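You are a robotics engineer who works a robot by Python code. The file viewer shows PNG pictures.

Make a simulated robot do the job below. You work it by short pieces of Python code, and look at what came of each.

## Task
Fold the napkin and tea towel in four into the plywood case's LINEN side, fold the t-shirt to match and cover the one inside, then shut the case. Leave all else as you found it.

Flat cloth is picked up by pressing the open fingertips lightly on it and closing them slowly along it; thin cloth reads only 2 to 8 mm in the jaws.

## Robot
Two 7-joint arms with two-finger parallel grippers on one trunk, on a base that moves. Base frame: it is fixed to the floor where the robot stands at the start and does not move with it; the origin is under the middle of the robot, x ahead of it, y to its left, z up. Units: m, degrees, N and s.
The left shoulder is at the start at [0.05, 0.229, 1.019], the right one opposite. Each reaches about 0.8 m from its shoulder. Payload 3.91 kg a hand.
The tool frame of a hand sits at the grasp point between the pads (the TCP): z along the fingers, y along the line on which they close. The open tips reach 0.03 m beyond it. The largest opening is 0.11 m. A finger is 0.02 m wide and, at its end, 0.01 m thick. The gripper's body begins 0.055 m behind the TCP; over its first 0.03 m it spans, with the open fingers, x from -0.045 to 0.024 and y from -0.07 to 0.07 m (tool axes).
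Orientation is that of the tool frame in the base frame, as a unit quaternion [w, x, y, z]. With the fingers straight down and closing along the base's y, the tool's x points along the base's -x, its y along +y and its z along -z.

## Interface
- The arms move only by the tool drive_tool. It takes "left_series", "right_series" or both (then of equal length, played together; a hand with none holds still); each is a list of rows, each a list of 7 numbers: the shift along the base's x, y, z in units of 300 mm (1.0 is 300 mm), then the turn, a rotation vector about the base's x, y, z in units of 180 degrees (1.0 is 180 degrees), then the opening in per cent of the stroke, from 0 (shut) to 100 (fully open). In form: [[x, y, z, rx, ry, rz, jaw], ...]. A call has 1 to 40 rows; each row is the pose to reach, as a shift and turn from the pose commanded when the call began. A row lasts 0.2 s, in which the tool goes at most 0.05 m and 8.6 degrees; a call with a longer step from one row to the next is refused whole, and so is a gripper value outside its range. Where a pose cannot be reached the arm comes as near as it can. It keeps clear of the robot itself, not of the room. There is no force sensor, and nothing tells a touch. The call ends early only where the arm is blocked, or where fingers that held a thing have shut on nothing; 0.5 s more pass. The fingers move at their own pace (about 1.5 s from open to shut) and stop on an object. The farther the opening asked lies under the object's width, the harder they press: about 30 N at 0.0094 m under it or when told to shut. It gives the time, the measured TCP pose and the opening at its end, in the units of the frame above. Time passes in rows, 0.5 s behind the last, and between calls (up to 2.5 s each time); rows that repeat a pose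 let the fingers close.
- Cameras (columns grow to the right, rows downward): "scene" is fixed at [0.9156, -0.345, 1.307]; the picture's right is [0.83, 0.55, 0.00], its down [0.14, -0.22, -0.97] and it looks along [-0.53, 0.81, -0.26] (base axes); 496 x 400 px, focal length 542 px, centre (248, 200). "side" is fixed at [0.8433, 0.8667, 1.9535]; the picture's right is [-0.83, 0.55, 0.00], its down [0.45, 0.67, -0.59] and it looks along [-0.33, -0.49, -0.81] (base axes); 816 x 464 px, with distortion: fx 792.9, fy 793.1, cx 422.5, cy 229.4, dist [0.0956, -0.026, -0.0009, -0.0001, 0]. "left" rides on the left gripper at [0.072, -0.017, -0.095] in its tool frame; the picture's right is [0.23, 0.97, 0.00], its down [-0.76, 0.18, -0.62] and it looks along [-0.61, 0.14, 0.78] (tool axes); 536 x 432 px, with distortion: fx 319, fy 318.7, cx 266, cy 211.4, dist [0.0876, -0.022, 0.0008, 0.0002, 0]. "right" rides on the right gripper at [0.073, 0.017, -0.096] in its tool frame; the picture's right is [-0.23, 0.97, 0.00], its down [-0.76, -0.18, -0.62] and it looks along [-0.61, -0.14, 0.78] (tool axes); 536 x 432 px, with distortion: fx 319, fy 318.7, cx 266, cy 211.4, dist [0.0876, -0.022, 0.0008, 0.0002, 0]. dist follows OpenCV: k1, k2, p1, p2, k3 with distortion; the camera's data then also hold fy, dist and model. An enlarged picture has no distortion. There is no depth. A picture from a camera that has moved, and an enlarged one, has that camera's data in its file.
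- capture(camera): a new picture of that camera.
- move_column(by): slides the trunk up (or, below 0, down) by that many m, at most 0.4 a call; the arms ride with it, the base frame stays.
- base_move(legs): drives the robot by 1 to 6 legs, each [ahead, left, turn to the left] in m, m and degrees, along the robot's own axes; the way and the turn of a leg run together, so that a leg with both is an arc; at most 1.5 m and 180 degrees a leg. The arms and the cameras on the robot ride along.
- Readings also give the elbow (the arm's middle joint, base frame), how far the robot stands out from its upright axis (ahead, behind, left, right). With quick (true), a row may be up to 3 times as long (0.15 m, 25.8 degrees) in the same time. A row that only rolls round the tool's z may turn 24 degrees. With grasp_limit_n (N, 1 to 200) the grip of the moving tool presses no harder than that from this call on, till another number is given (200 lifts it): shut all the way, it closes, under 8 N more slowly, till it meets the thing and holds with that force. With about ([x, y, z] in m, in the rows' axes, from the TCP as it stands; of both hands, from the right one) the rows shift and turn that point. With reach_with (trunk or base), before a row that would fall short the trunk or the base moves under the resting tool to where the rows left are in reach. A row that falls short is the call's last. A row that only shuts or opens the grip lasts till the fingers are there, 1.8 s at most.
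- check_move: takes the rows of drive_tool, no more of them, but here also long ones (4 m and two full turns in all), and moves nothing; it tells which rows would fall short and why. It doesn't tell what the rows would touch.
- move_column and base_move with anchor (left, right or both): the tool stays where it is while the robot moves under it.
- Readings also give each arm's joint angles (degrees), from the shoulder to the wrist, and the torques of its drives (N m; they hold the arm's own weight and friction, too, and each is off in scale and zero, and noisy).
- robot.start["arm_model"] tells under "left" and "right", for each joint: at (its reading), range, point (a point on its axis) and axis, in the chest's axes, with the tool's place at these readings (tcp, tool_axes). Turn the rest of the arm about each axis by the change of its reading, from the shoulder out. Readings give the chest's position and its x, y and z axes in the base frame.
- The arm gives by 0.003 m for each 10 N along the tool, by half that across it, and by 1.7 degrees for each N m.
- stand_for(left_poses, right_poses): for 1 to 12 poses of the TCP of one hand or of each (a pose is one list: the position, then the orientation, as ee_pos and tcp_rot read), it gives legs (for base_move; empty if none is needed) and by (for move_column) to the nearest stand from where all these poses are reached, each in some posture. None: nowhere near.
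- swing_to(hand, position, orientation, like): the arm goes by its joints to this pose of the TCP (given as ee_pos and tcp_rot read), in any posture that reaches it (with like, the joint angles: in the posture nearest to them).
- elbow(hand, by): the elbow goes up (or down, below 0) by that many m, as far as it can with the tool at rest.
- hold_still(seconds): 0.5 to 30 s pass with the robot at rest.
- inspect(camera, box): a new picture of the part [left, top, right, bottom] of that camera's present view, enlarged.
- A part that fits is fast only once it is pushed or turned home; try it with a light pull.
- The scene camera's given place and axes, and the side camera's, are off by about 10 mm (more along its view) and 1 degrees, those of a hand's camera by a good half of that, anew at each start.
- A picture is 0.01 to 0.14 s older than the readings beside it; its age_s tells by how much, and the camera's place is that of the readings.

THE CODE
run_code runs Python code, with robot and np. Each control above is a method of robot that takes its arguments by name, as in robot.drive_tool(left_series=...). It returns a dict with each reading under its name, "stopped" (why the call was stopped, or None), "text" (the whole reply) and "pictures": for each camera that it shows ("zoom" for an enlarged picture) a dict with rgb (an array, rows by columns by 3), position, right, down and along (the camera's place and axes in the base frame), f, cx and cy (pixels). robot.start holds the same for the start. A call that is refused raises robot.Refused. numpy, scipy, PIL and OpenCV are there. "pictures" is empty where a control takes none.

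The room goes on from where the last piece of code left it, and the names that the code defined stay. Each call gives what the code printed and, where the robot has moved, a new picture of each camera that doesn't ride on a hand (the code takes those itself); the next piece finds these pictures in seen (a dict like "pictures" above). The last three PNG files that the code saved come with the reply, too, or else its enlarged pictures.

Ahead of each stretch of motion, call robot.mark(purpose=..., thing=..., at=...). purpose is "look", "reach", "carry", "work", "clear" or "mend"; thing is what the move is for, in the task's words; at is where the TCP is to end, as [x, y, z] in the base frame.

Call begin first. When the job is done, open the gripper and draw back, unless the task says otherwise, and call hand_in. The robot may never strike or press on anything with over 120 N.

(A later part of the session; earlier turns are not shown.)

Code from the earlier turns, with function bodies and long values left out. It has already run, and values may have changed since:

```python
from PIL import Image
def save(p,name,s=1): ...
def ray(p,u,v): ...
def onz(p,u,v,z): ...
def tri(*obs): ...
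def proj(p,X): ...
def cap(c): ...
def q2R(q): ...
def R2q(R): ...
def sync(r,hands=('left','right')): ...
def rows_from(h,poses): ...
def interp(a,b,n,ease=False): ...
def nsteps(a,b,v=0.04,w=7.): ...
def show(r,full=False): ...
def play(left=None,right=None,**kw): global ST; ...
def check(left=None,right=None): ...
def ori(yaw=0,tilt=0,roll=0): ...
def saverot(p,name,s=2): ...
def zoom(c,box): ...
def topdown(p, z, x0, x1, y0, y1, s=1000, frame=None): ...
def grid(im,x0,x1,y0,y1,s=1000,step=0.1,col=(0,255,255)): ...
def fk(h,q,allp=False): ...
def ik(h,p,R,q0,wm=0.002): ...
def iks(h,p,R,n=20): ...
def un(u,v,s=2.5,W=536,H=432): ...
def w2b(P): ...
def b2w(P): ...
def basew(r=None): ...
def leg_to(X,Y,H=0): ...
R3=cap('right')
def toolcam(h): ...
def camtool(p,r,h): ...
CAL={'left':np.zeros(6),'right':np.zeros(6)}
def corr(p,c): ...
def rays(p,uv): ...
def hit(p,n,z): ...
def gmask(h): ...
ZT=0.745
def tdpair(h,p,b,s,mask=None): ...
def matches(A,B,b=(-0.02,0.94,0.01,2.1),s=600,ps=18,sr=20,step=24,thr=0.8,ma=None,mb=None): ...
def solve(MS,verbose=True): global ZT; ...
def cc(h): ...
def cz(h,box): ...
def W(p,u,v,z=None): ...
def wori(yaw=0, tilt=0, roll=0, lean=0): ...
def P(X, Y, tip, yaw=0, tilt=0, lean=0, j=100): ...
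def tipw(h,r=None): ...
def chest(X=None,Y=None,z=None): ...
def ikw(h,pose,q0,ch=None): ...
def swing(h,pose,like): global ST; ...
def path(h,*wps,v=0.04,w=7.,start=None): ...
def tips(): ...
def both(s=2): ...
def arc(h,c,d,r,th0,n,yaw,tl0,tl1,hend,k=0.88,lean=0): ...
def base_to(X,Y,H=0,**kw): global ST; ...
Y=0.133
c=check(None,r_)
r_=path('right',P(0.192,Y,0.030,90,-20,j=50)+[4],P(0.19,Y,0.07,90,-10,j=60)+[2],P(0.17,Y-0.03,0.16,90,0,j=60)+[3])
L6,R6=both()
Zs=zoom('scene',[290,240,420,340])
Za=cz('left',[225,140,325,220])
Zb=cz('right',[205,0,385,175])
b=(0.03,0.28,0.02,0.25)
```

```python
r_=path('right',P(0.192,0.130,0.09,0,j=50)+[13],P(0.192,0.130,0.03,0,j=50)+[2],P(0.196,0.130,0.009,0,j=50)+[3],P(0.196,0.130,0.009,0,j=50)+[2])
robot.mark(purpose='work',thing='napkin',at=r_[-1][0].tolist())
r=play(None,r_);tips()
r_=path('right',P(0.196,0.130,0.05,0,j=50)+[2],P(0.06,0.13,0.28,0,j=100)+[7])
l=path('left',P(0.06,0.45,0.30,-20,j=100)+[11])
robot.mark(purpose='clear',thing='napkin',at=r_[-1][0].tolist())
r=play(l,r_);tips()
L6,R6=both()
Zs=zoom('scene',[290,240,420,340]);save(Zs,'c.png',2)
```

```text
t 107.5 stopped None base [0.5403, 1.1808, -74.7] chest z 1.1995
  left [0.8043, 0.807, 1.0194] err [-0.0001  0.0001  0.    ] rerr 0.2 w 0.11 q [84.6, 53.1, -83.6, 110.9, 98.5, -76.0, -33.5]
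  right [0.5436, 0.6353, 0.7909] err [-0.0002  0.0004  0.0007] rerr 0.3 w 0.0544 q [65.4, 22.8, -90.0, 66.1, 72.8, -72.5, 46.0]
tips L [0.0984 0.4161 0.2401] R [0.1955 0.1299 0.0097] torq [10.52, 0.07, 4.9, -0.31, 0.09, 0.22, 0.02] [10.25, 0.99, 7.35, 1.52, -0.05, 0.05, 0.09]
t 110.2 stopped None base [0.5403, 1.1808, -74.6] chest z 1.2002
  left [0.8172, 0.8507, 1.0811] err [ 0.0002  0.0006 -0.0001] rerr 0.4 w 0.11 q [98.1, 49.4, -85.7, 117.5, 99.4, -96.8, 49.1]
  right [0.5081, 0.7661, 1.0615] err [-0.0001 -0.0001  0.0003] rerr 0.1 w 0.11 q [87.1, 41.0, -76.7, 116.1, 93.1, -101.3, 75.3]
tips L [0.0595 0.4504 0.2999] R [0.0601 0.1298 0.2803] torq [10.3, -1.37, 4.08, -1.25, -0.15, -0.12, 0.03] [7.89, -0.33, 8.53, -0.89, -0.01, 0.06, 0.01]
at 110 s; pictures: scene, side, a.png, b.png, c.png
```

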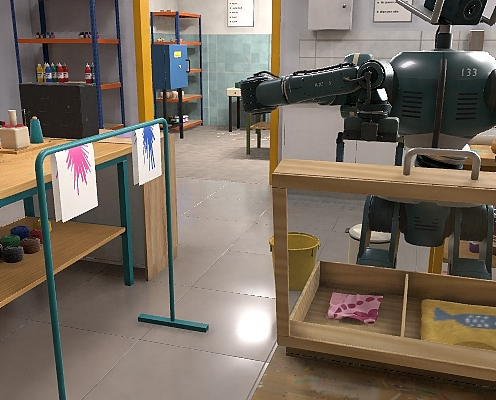

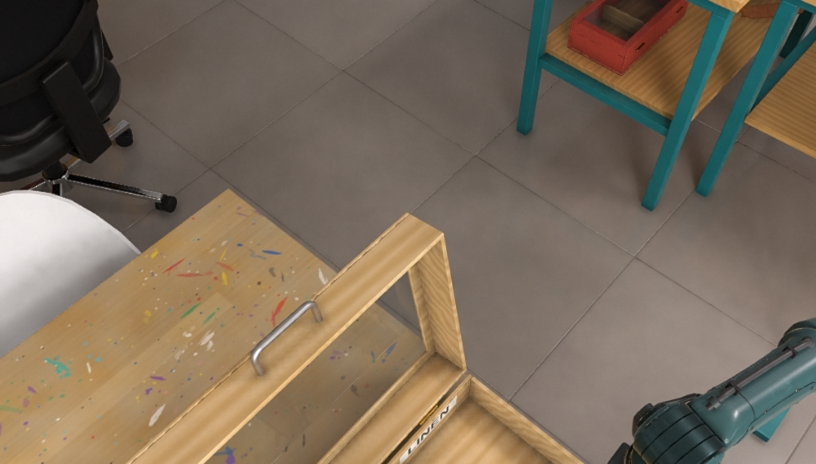

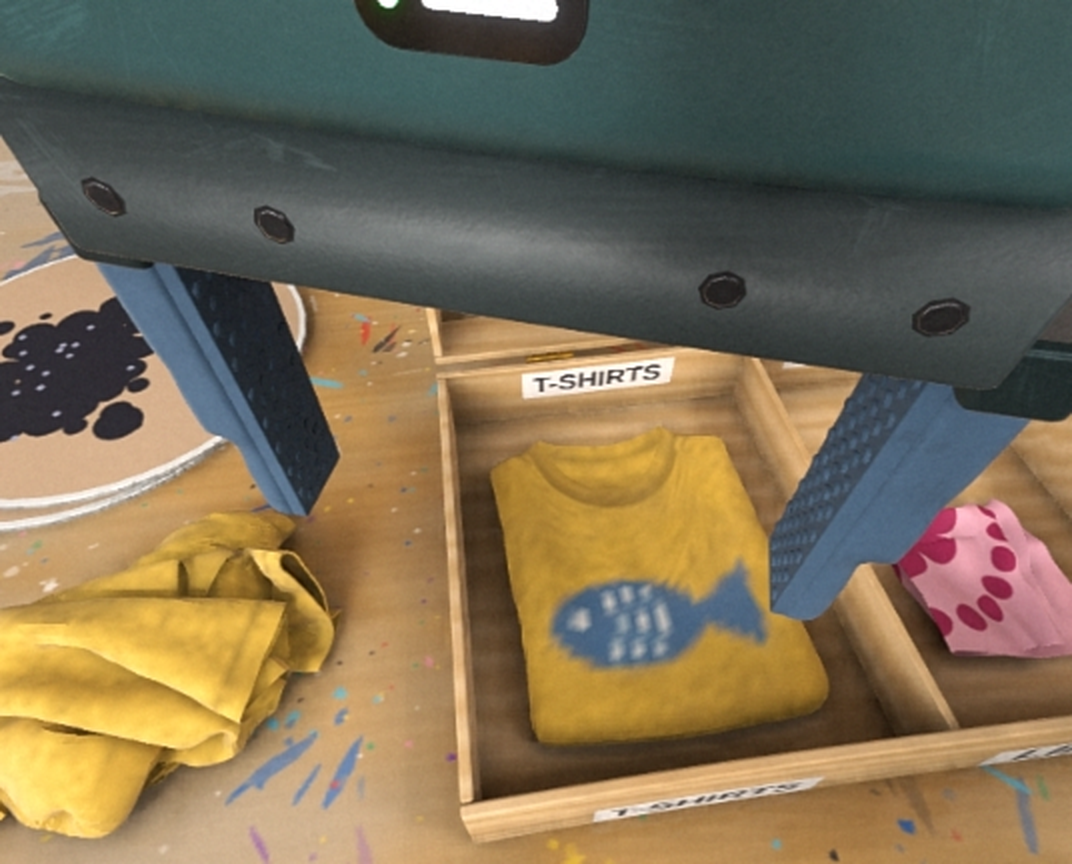

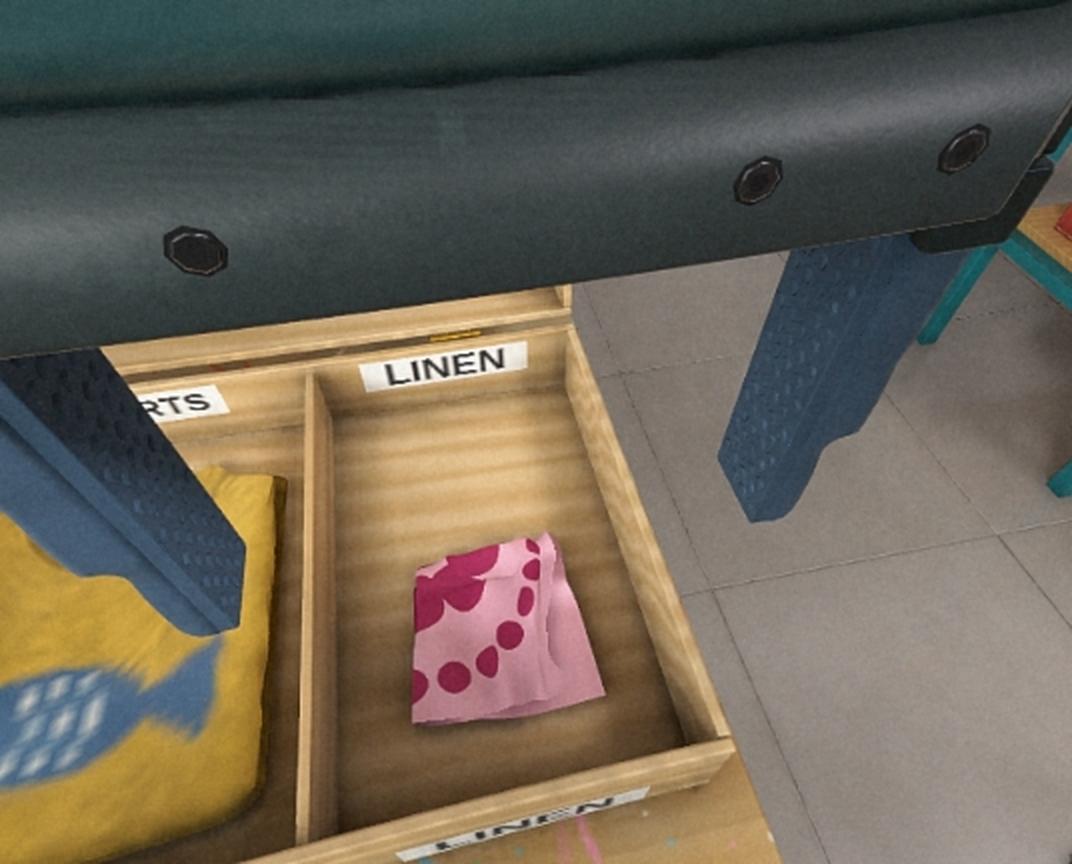

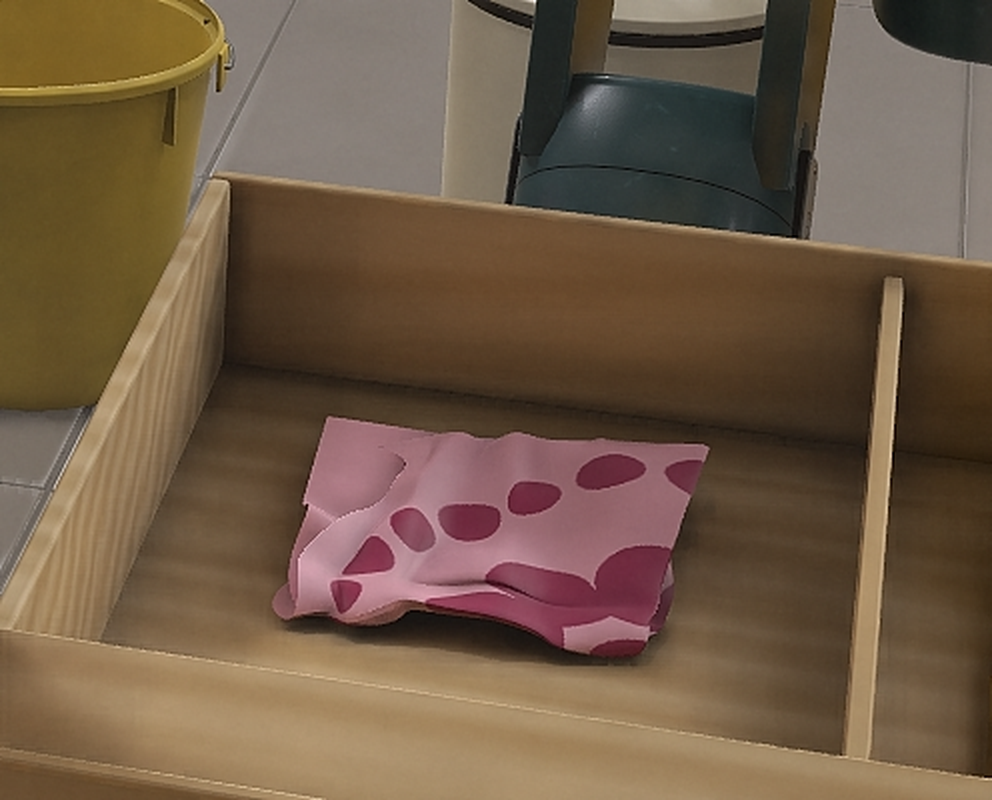

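```python
LS,RS=L6,R6
ZSa=cz('left',[105,45,305,235]);ZSb=cz('right',[340,0,536,230]);ZH1=cz('left',[350,0,536,190])
b=(0.03,0.38,0.21,0.52)
Image.fromarray(grid(topdown(ZSa,0.772,*b,s=2600,frame=w2b),*b,s=2600,step=0.05)).save('c.png')
robot.mark(purpose='reach',thing='tea towel',at=P(0.06,0.85,0.28,0)[0].tolist())
r=base_to(-0.33,1.0);tips()
L7,R7=both()
Image.fromarray(grid(topdown(ZSa,0.772,*b,s=2600,frame=w2b),*b,s=2600,step=0.05)).save('c.png')
```

```text
base [-0.3243  1.0073  0.    ] None []
tips L [0.0659 1.1833 0.3003] R [0.0639 0.8633 0.2803] torq [10.04, -1.29, 4.24, -1.36, -0.07, -0.06, 0.03] [8.05, 0.43, 8.49, -0.56, -0.01, 0.03, 0.05]
at 117 s; pictures: scene, side, a.png, b.png, c.png
```

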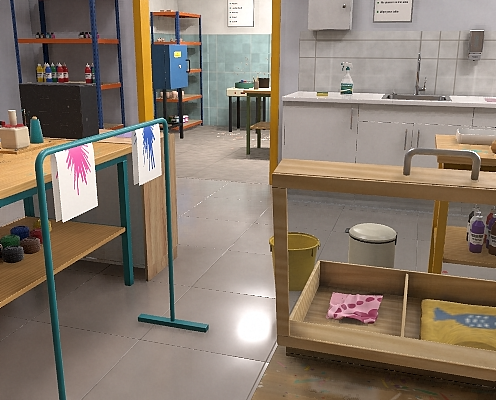

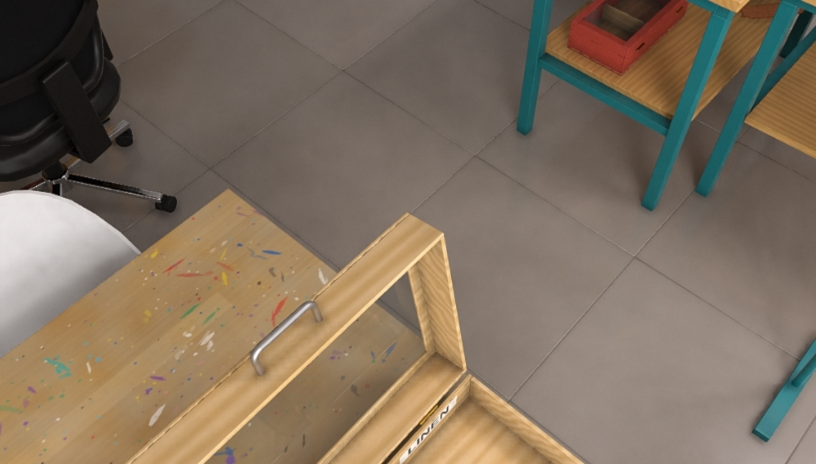

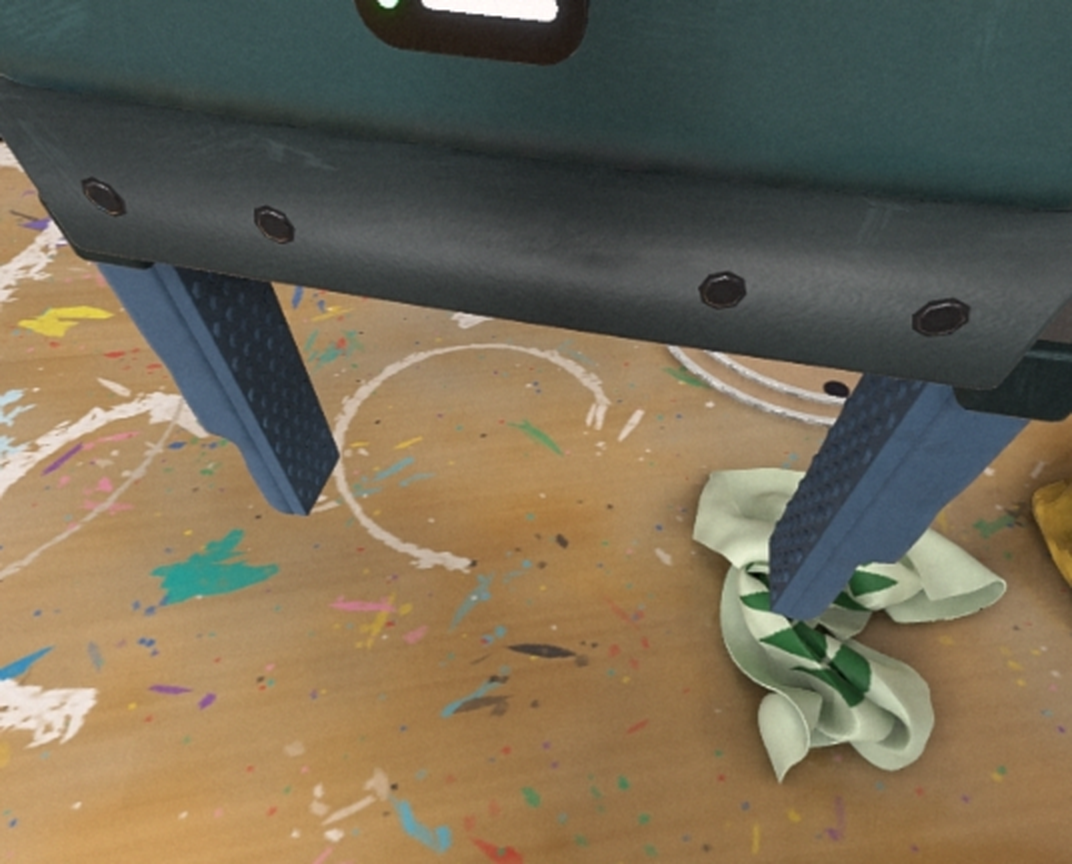

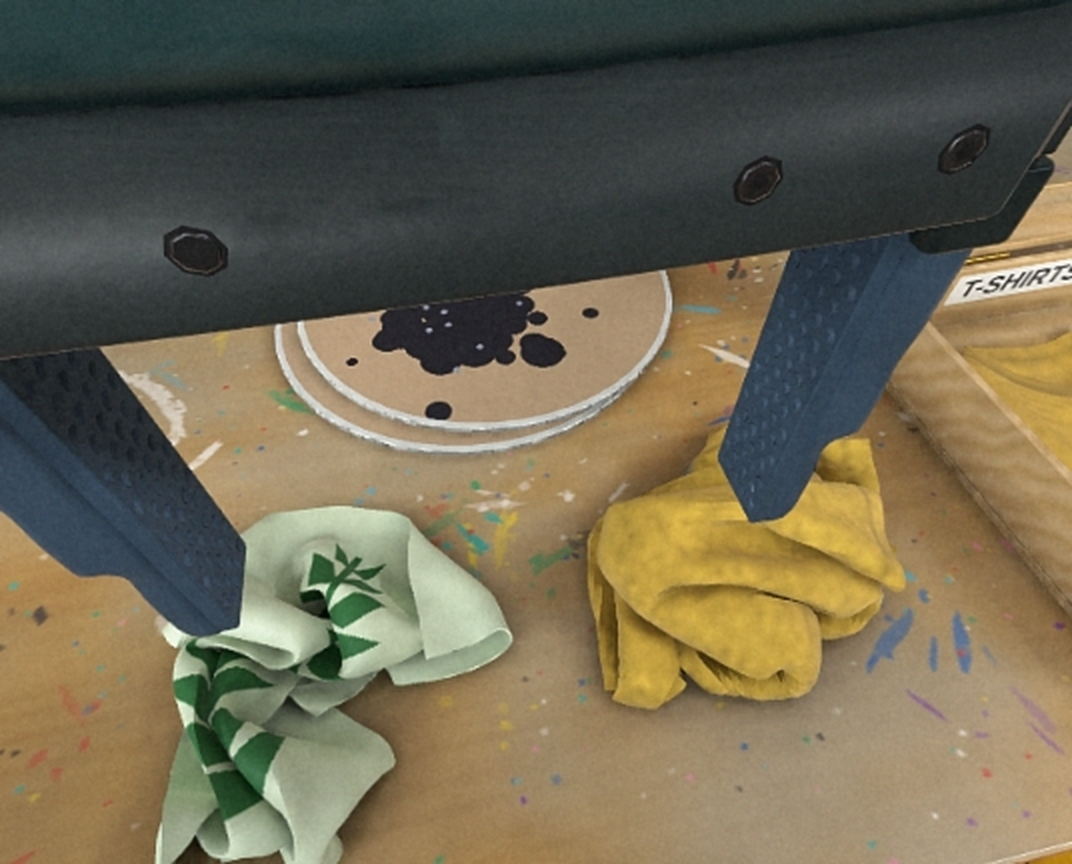

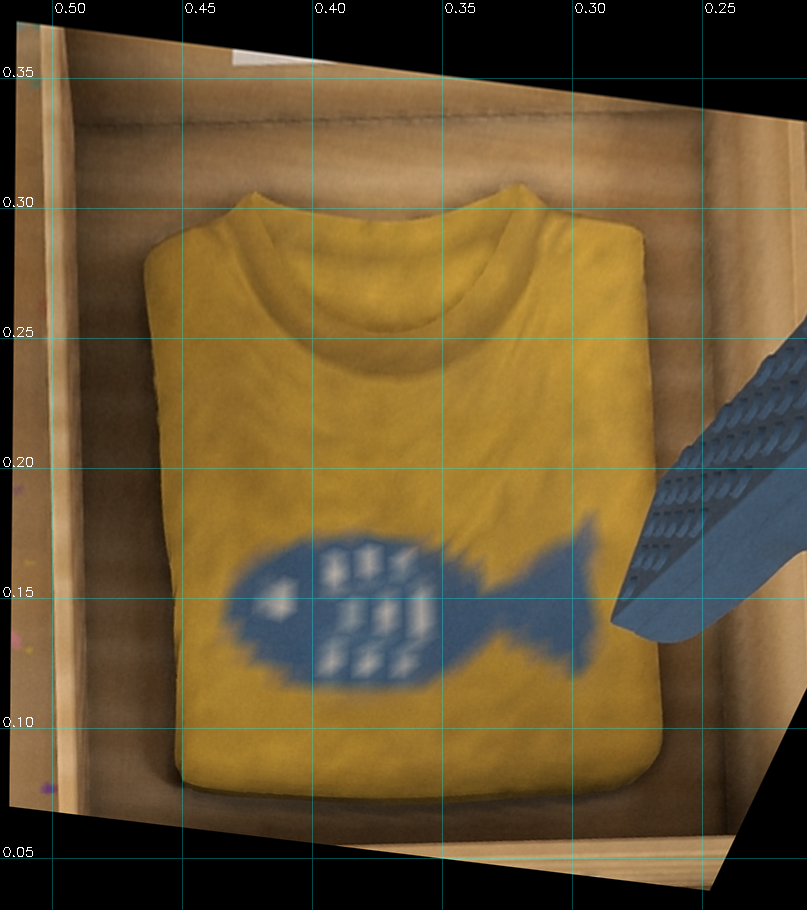

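```python
ZT1=cz('left',[25,35,200,205]);saverot(ZT1,'a.png',2.3)
ZT2=cz('right',[270,0,470,190]);saverot(ZT2,'b.png',2.3)
ZH2=cz('right',[75,70,250,225])
im=Image.fromarray(R3['rgb']).rotate(180).crop((335,260,465,395)).resize((910,945),Image.LANCZOS);im.save('c.png')
```

```text
at 117 s; pictures: a.png, b.png, c.png
```

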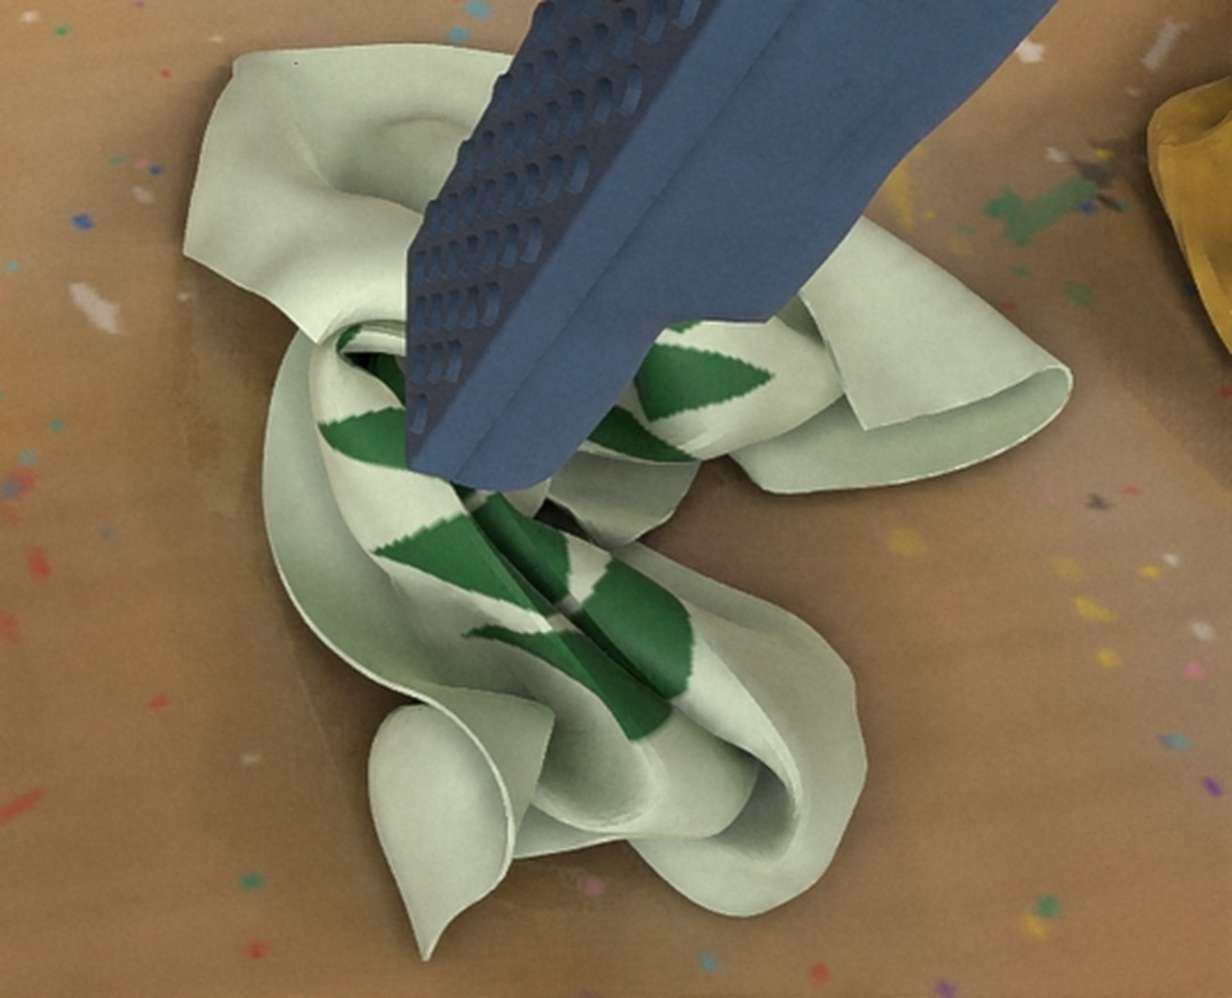

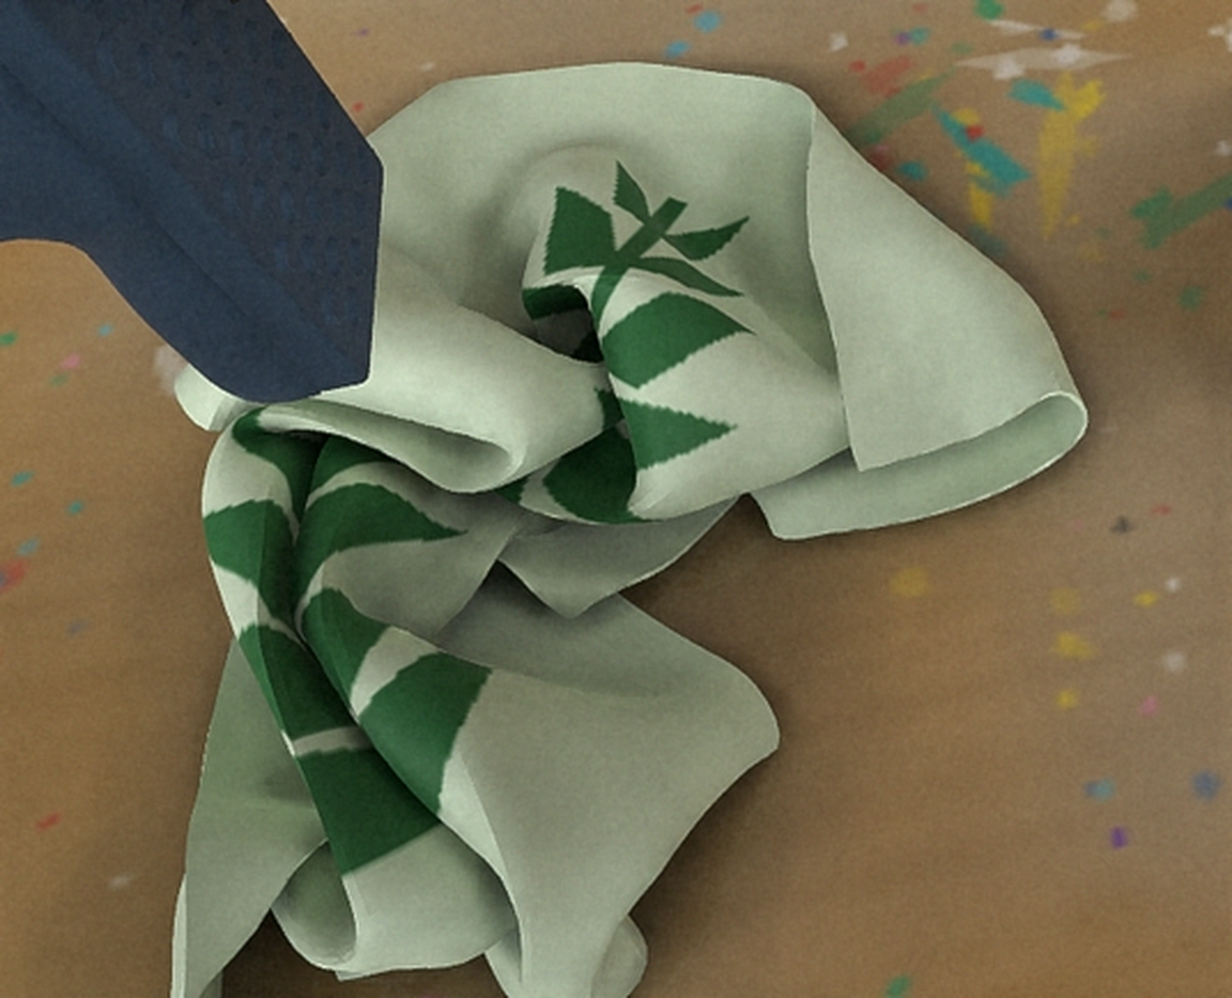

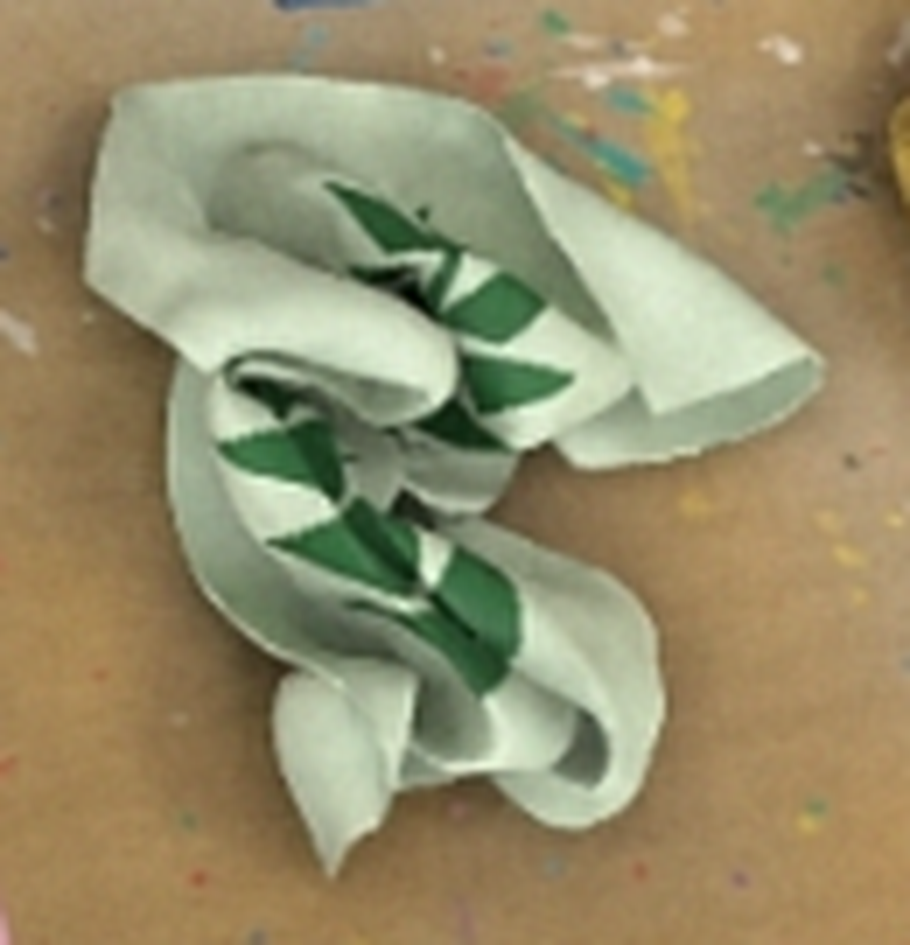

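```python
q3=corr(R3,CAL['right'])
def c3(u,v): return (536-(335+u/7)-0.5,432-(260+v/7)-0.5)
def T(*obs):
    x,e=tri(*obs);w=b2w(x)-[0,0,ZT];return np.round(w,4),np.round(max(e),4)
a=lambda u,v:(ZT1,*un(u,v,2.3));b_=lambda u,v:(ZT2,*un(u,v,2.3));c=lambda u,v:(q3,*c3(u,v))
print('A',T(a(865,428),b_(860,470),c(655,413)))
print('A loop',T(a(1050,368),b_(1060,395)))
print('A lower',T(a(770,490),b_(780,537),c(578,467)))
print('B',T(a(185,250),c(85,277),(R7,*un(163,625,2))),T(a(185,250),c(85,277)))
print('B2',T(a(237,62),c(115,95),b_(445,82)))
print('B3',T(a(318,342),c(210,372),b_(215,430)))
print('rimA',T(b_(808,100),c(490,120)))
print('C',T(a(427,960),c(332,878)))
print('C2',T(a(553,710),c(418,678)))
print('leaf',T(a(773,376),b_(735,427),c(575,378)))
print('leaf2',T(a(320,428),b_(205,520),c(218,447)))
print('mid',T(a(617,546),b_(570,617)))
```

```text
A (array([0.1408, 0.9082, 0.0197]), np.float64(0.0028))
A loop (array([0.1495, 0.8608, 0.0212]), np.float64(0.0002))
A lower (array([0.1347, 0.9291, 0.0058]), np.float64(0.0025))
B (array([0.2004, 1.056 , 0.0331]), np.float64(0.0048)) (array([0.217 , 1.0448, 0.0024]), np.float64(0.0016))
B2 (array([ 0.2788,  1.0105, -0.0011]), np.float64(0.0056))
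B3 (array([0.1667, 1.0375, 0.0493]), np.float64(0.003))
rimA (array([0.233 , 0.9102, 0.0296]), np.float64(0.0036))
C (array([0.0445, 1.0556, 0.0383]), np.float64(0.0003))
C2 (array([0.0751, 1.0305, 0.0766]), np.float64(0.0009))
leaf (array([0.1502, 0.9326, 0.0345]), np.float64(0.0027))
leaf2 (array([0.1499, 1.0408, 0.0418]), np.float64(0.0037))
mid (array([0.1259, 0.9741, 0.0125]), np.float64(0.0015))
at 117 s; pictures: none, as the robot has not moved
```

```python
ZT3=cz('left',[105,35,185,110]);saverot(ZT3,'a.png',2)
ZT4=cz('left',[135,135,205,205]);saverot(ZT4,'b.png',2)
ZT5=cz('right',[380,0,470,80]);saverot(ZT5,'c.png',2)
```

```text
at 117 s; pictures: a.png, b.png, c.png
```

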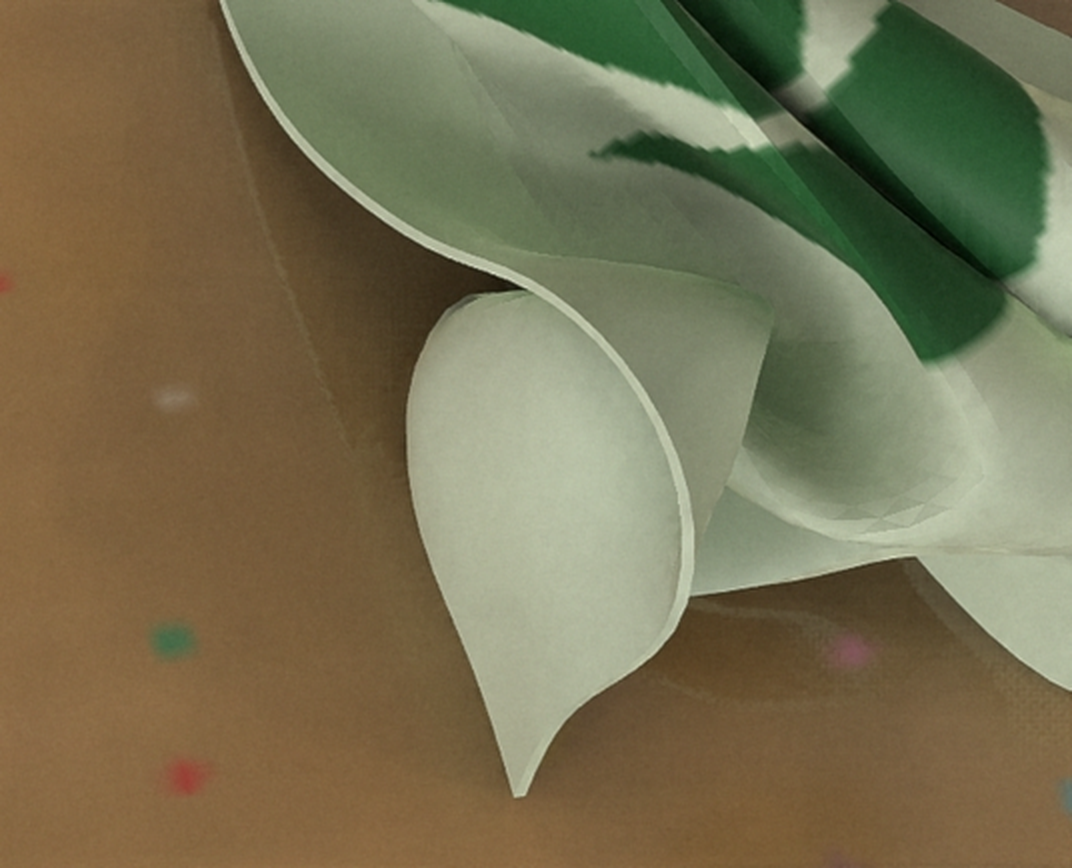

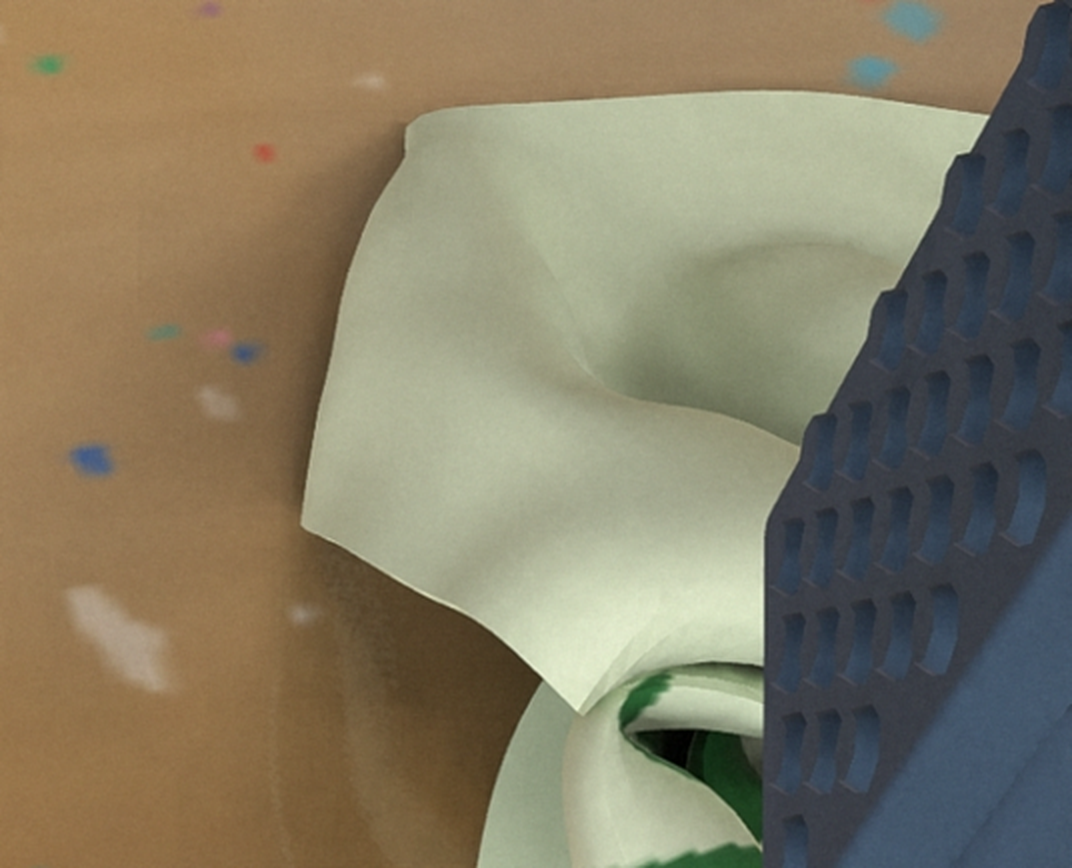

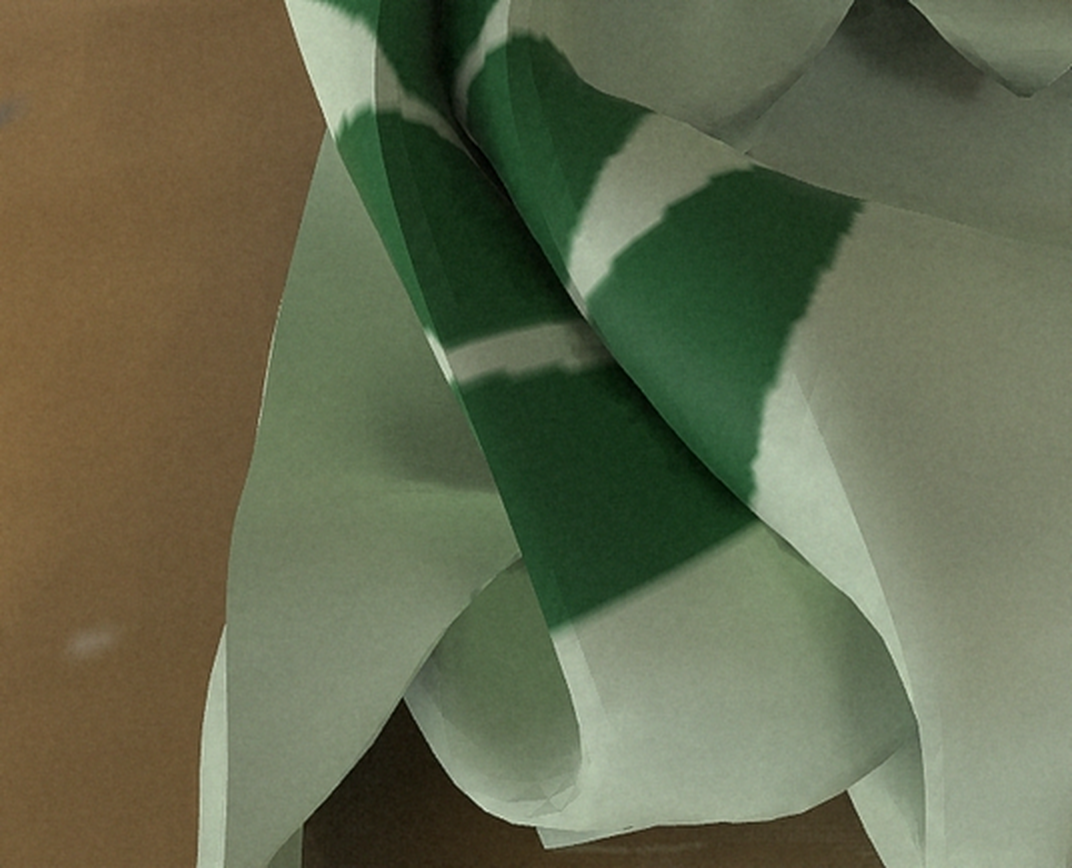

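```python
def yawpath(h,a,b,n):
    # a,b: (X,Y,tip,yaw,tilt,lean,j); straight blend of the parameters
    a=np.array(a,float);b=np.array(b,float)
    return [P(*(a+(b-a)*i/n)[:6],j=(a+(b-a)*i/n)[6]) for i in range(1,n+1)]
r_=yawpath('right',(0.064,0.863,0.28,0,0,0,100),(0.225,1.02,0.13,180,0,0,50),10)
l=path('left',P(0.03,1.20,0.14,-50,j=45)+[10])
robot.mark(purpose='reach',thing='tea towel',at=r_[-1][0].tolist())
r_=yawpath('right',(0.064,0.863,0.28,0,0,0,100),(0.225,1.02,0.13,180,0,0,50),22)
l=path('left',P(0.03,1.20,0.14,-50,j=45)+[14])
c=check(l,r_)
if 'every row' in c['text']:
    r=play(l,r_);tips()
    L8,R8=both()
```

```text
right hand would fall short: row 22 (row 22: the arm would meet the robot's body; short by 0.001 m and 35.0 degrees; another posture of the arm reaches the last pose; with reach_with the robot looks for a place from which the rows are in reach)
at 117 s; pictures: scene, side
```

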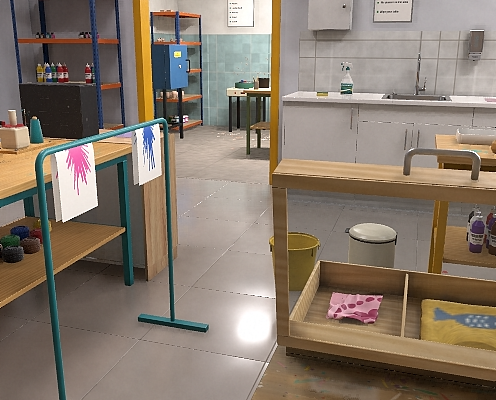

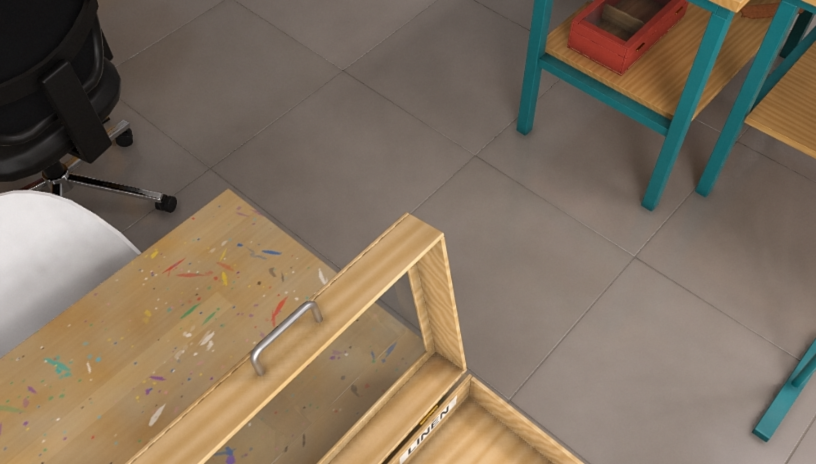

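```python
r_=yawpath('right',(0.064,0.863,0.28,0,0,0,100),(0.225,1.02,0.13,170,0,0,50),21)
c=check(l,r_)
if 'every row' in c['text']:
    robot.mark(purpose='reach',thing='tea towel',at=r_[-1][0].tolist())
    r=play(l,r_);tips()
    L8,R8=both()
```

```text
every row is in reach
t 121.7 stopped None base [1.2542, 1.367, -74.8] chest z 1.2003
  left [1.5334, 1.076, 0.9213] err [0.0005 0.0003 0.0001] rerr 0.2 w 0.05 q [80.3, 54.9, -97.5, 124.7, 76.2, -80.6, 21.6]
  right [1.4106, 0.8408, 0.9106] err [ 0.0003  0.0005 -0.0006] rerr 0.4 w 0.0551 q [79.0, -1.1, -90.5, 50.5, 81.7, -83.1, -118.3]
tips L [0.0299 1.2006 0.1401] R [0.2244 1.0203 0.1294] torq [9.06, 0.93, 3.93, 0.74, -0.02, -0.02, -0.01] [11.01, -0.52, 7.02, 0.64, -0.13, 0.17, 0.07]
at 122 s; pictures: scene, side, a.png, b.png
```

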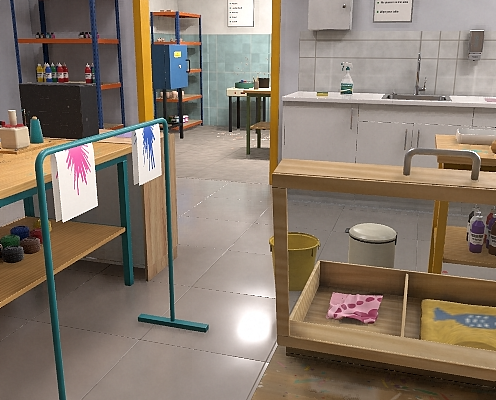

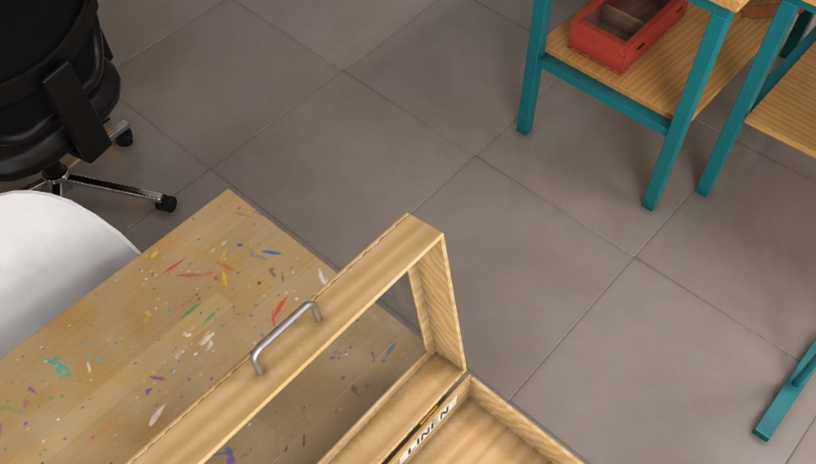

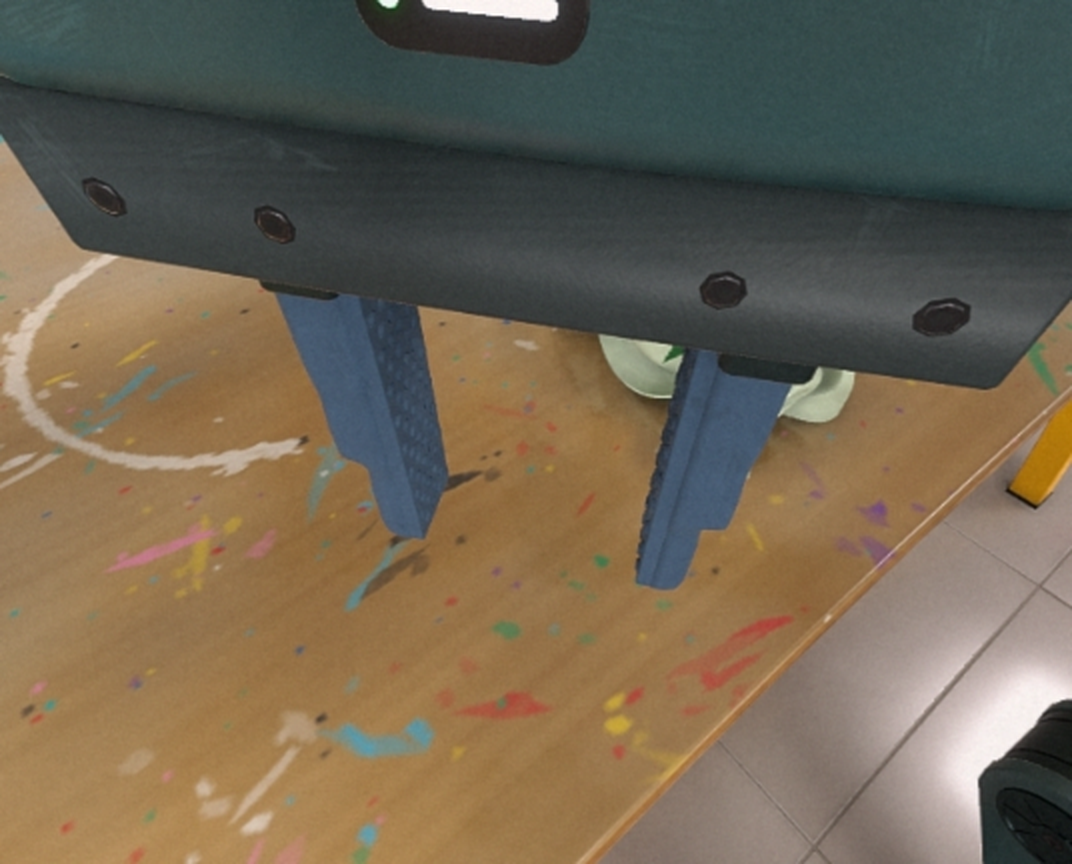

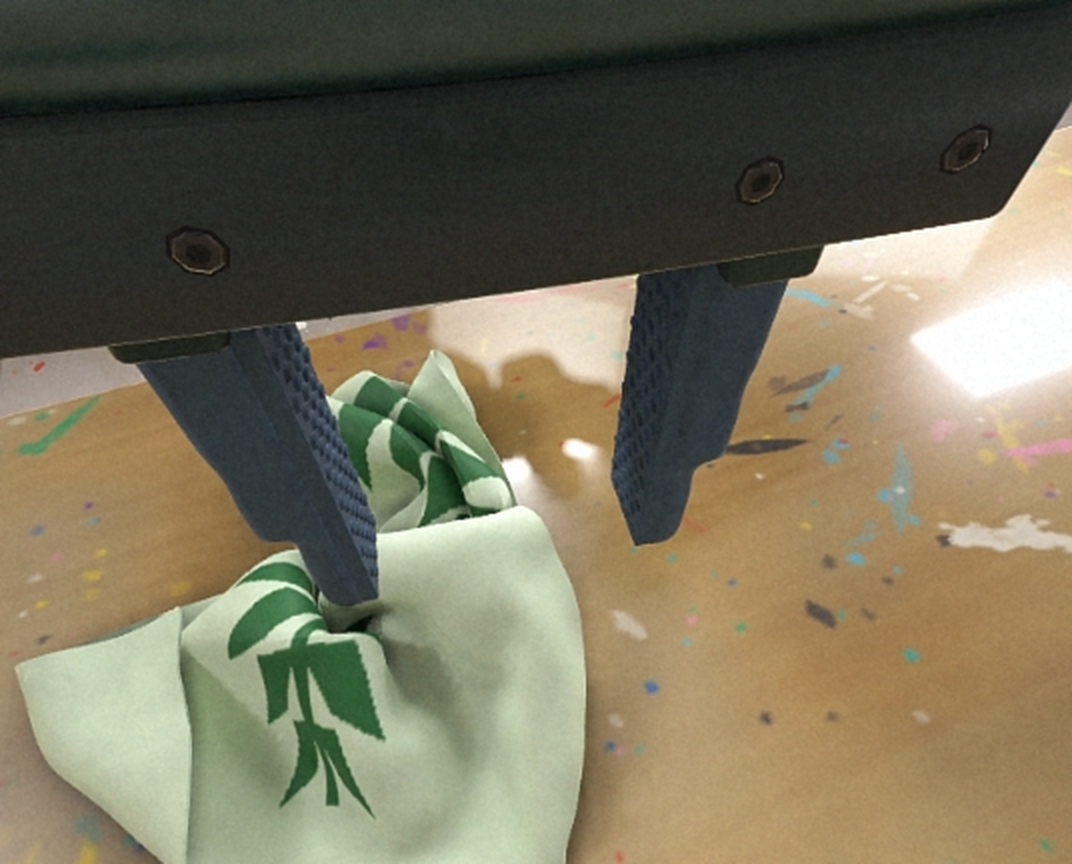

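```python
r_=path('right',P(0.27,1.0,0.085,150,0,0,j=50)+[4])
l=path('left',P(0.015,1.085,0.14,-20,j=45)+[5])
c=check(l,r_)
if 'every row' in c['text']:
    robot.mark(purpose='reach',thing='tea towel',at=r_[-1][0].tolist())
    r=play(l,r_);tips()
    L9,R9=both()
```

```text
every row is in reach
t 123.2 stopped None base [1.2542, 1.367, -74.8] chest z 1.2001
  left [1.4182, 1.0603, 0.9212] err [0.0002 0.0003 0.    ] rerr 0.2 w 0.05 q [77.3, 33.0, -94.5, 120.6, 74.9, -85.7, 68.9]
  right [1.4028, 0.792, 0.8663] err [-0.      0.0004  0.0001] rerr 0.3 w 0.0551 q [75.0, -12.9, -88.7, 18.4, 81.0, -77.5, -118.2]
tips L [0.0148 1.0852 0.14  ] R [0.2697 1.0002 0.0851] torq [9.71, -0.19, 4.26, 0.7, -0.11, 0.03, 0.0] [12.05, -0.93, 2.62, 0.76, -0.12, 0.12, 0.08]
at 123 s; pictures: scene, side, a.png, b.png
```

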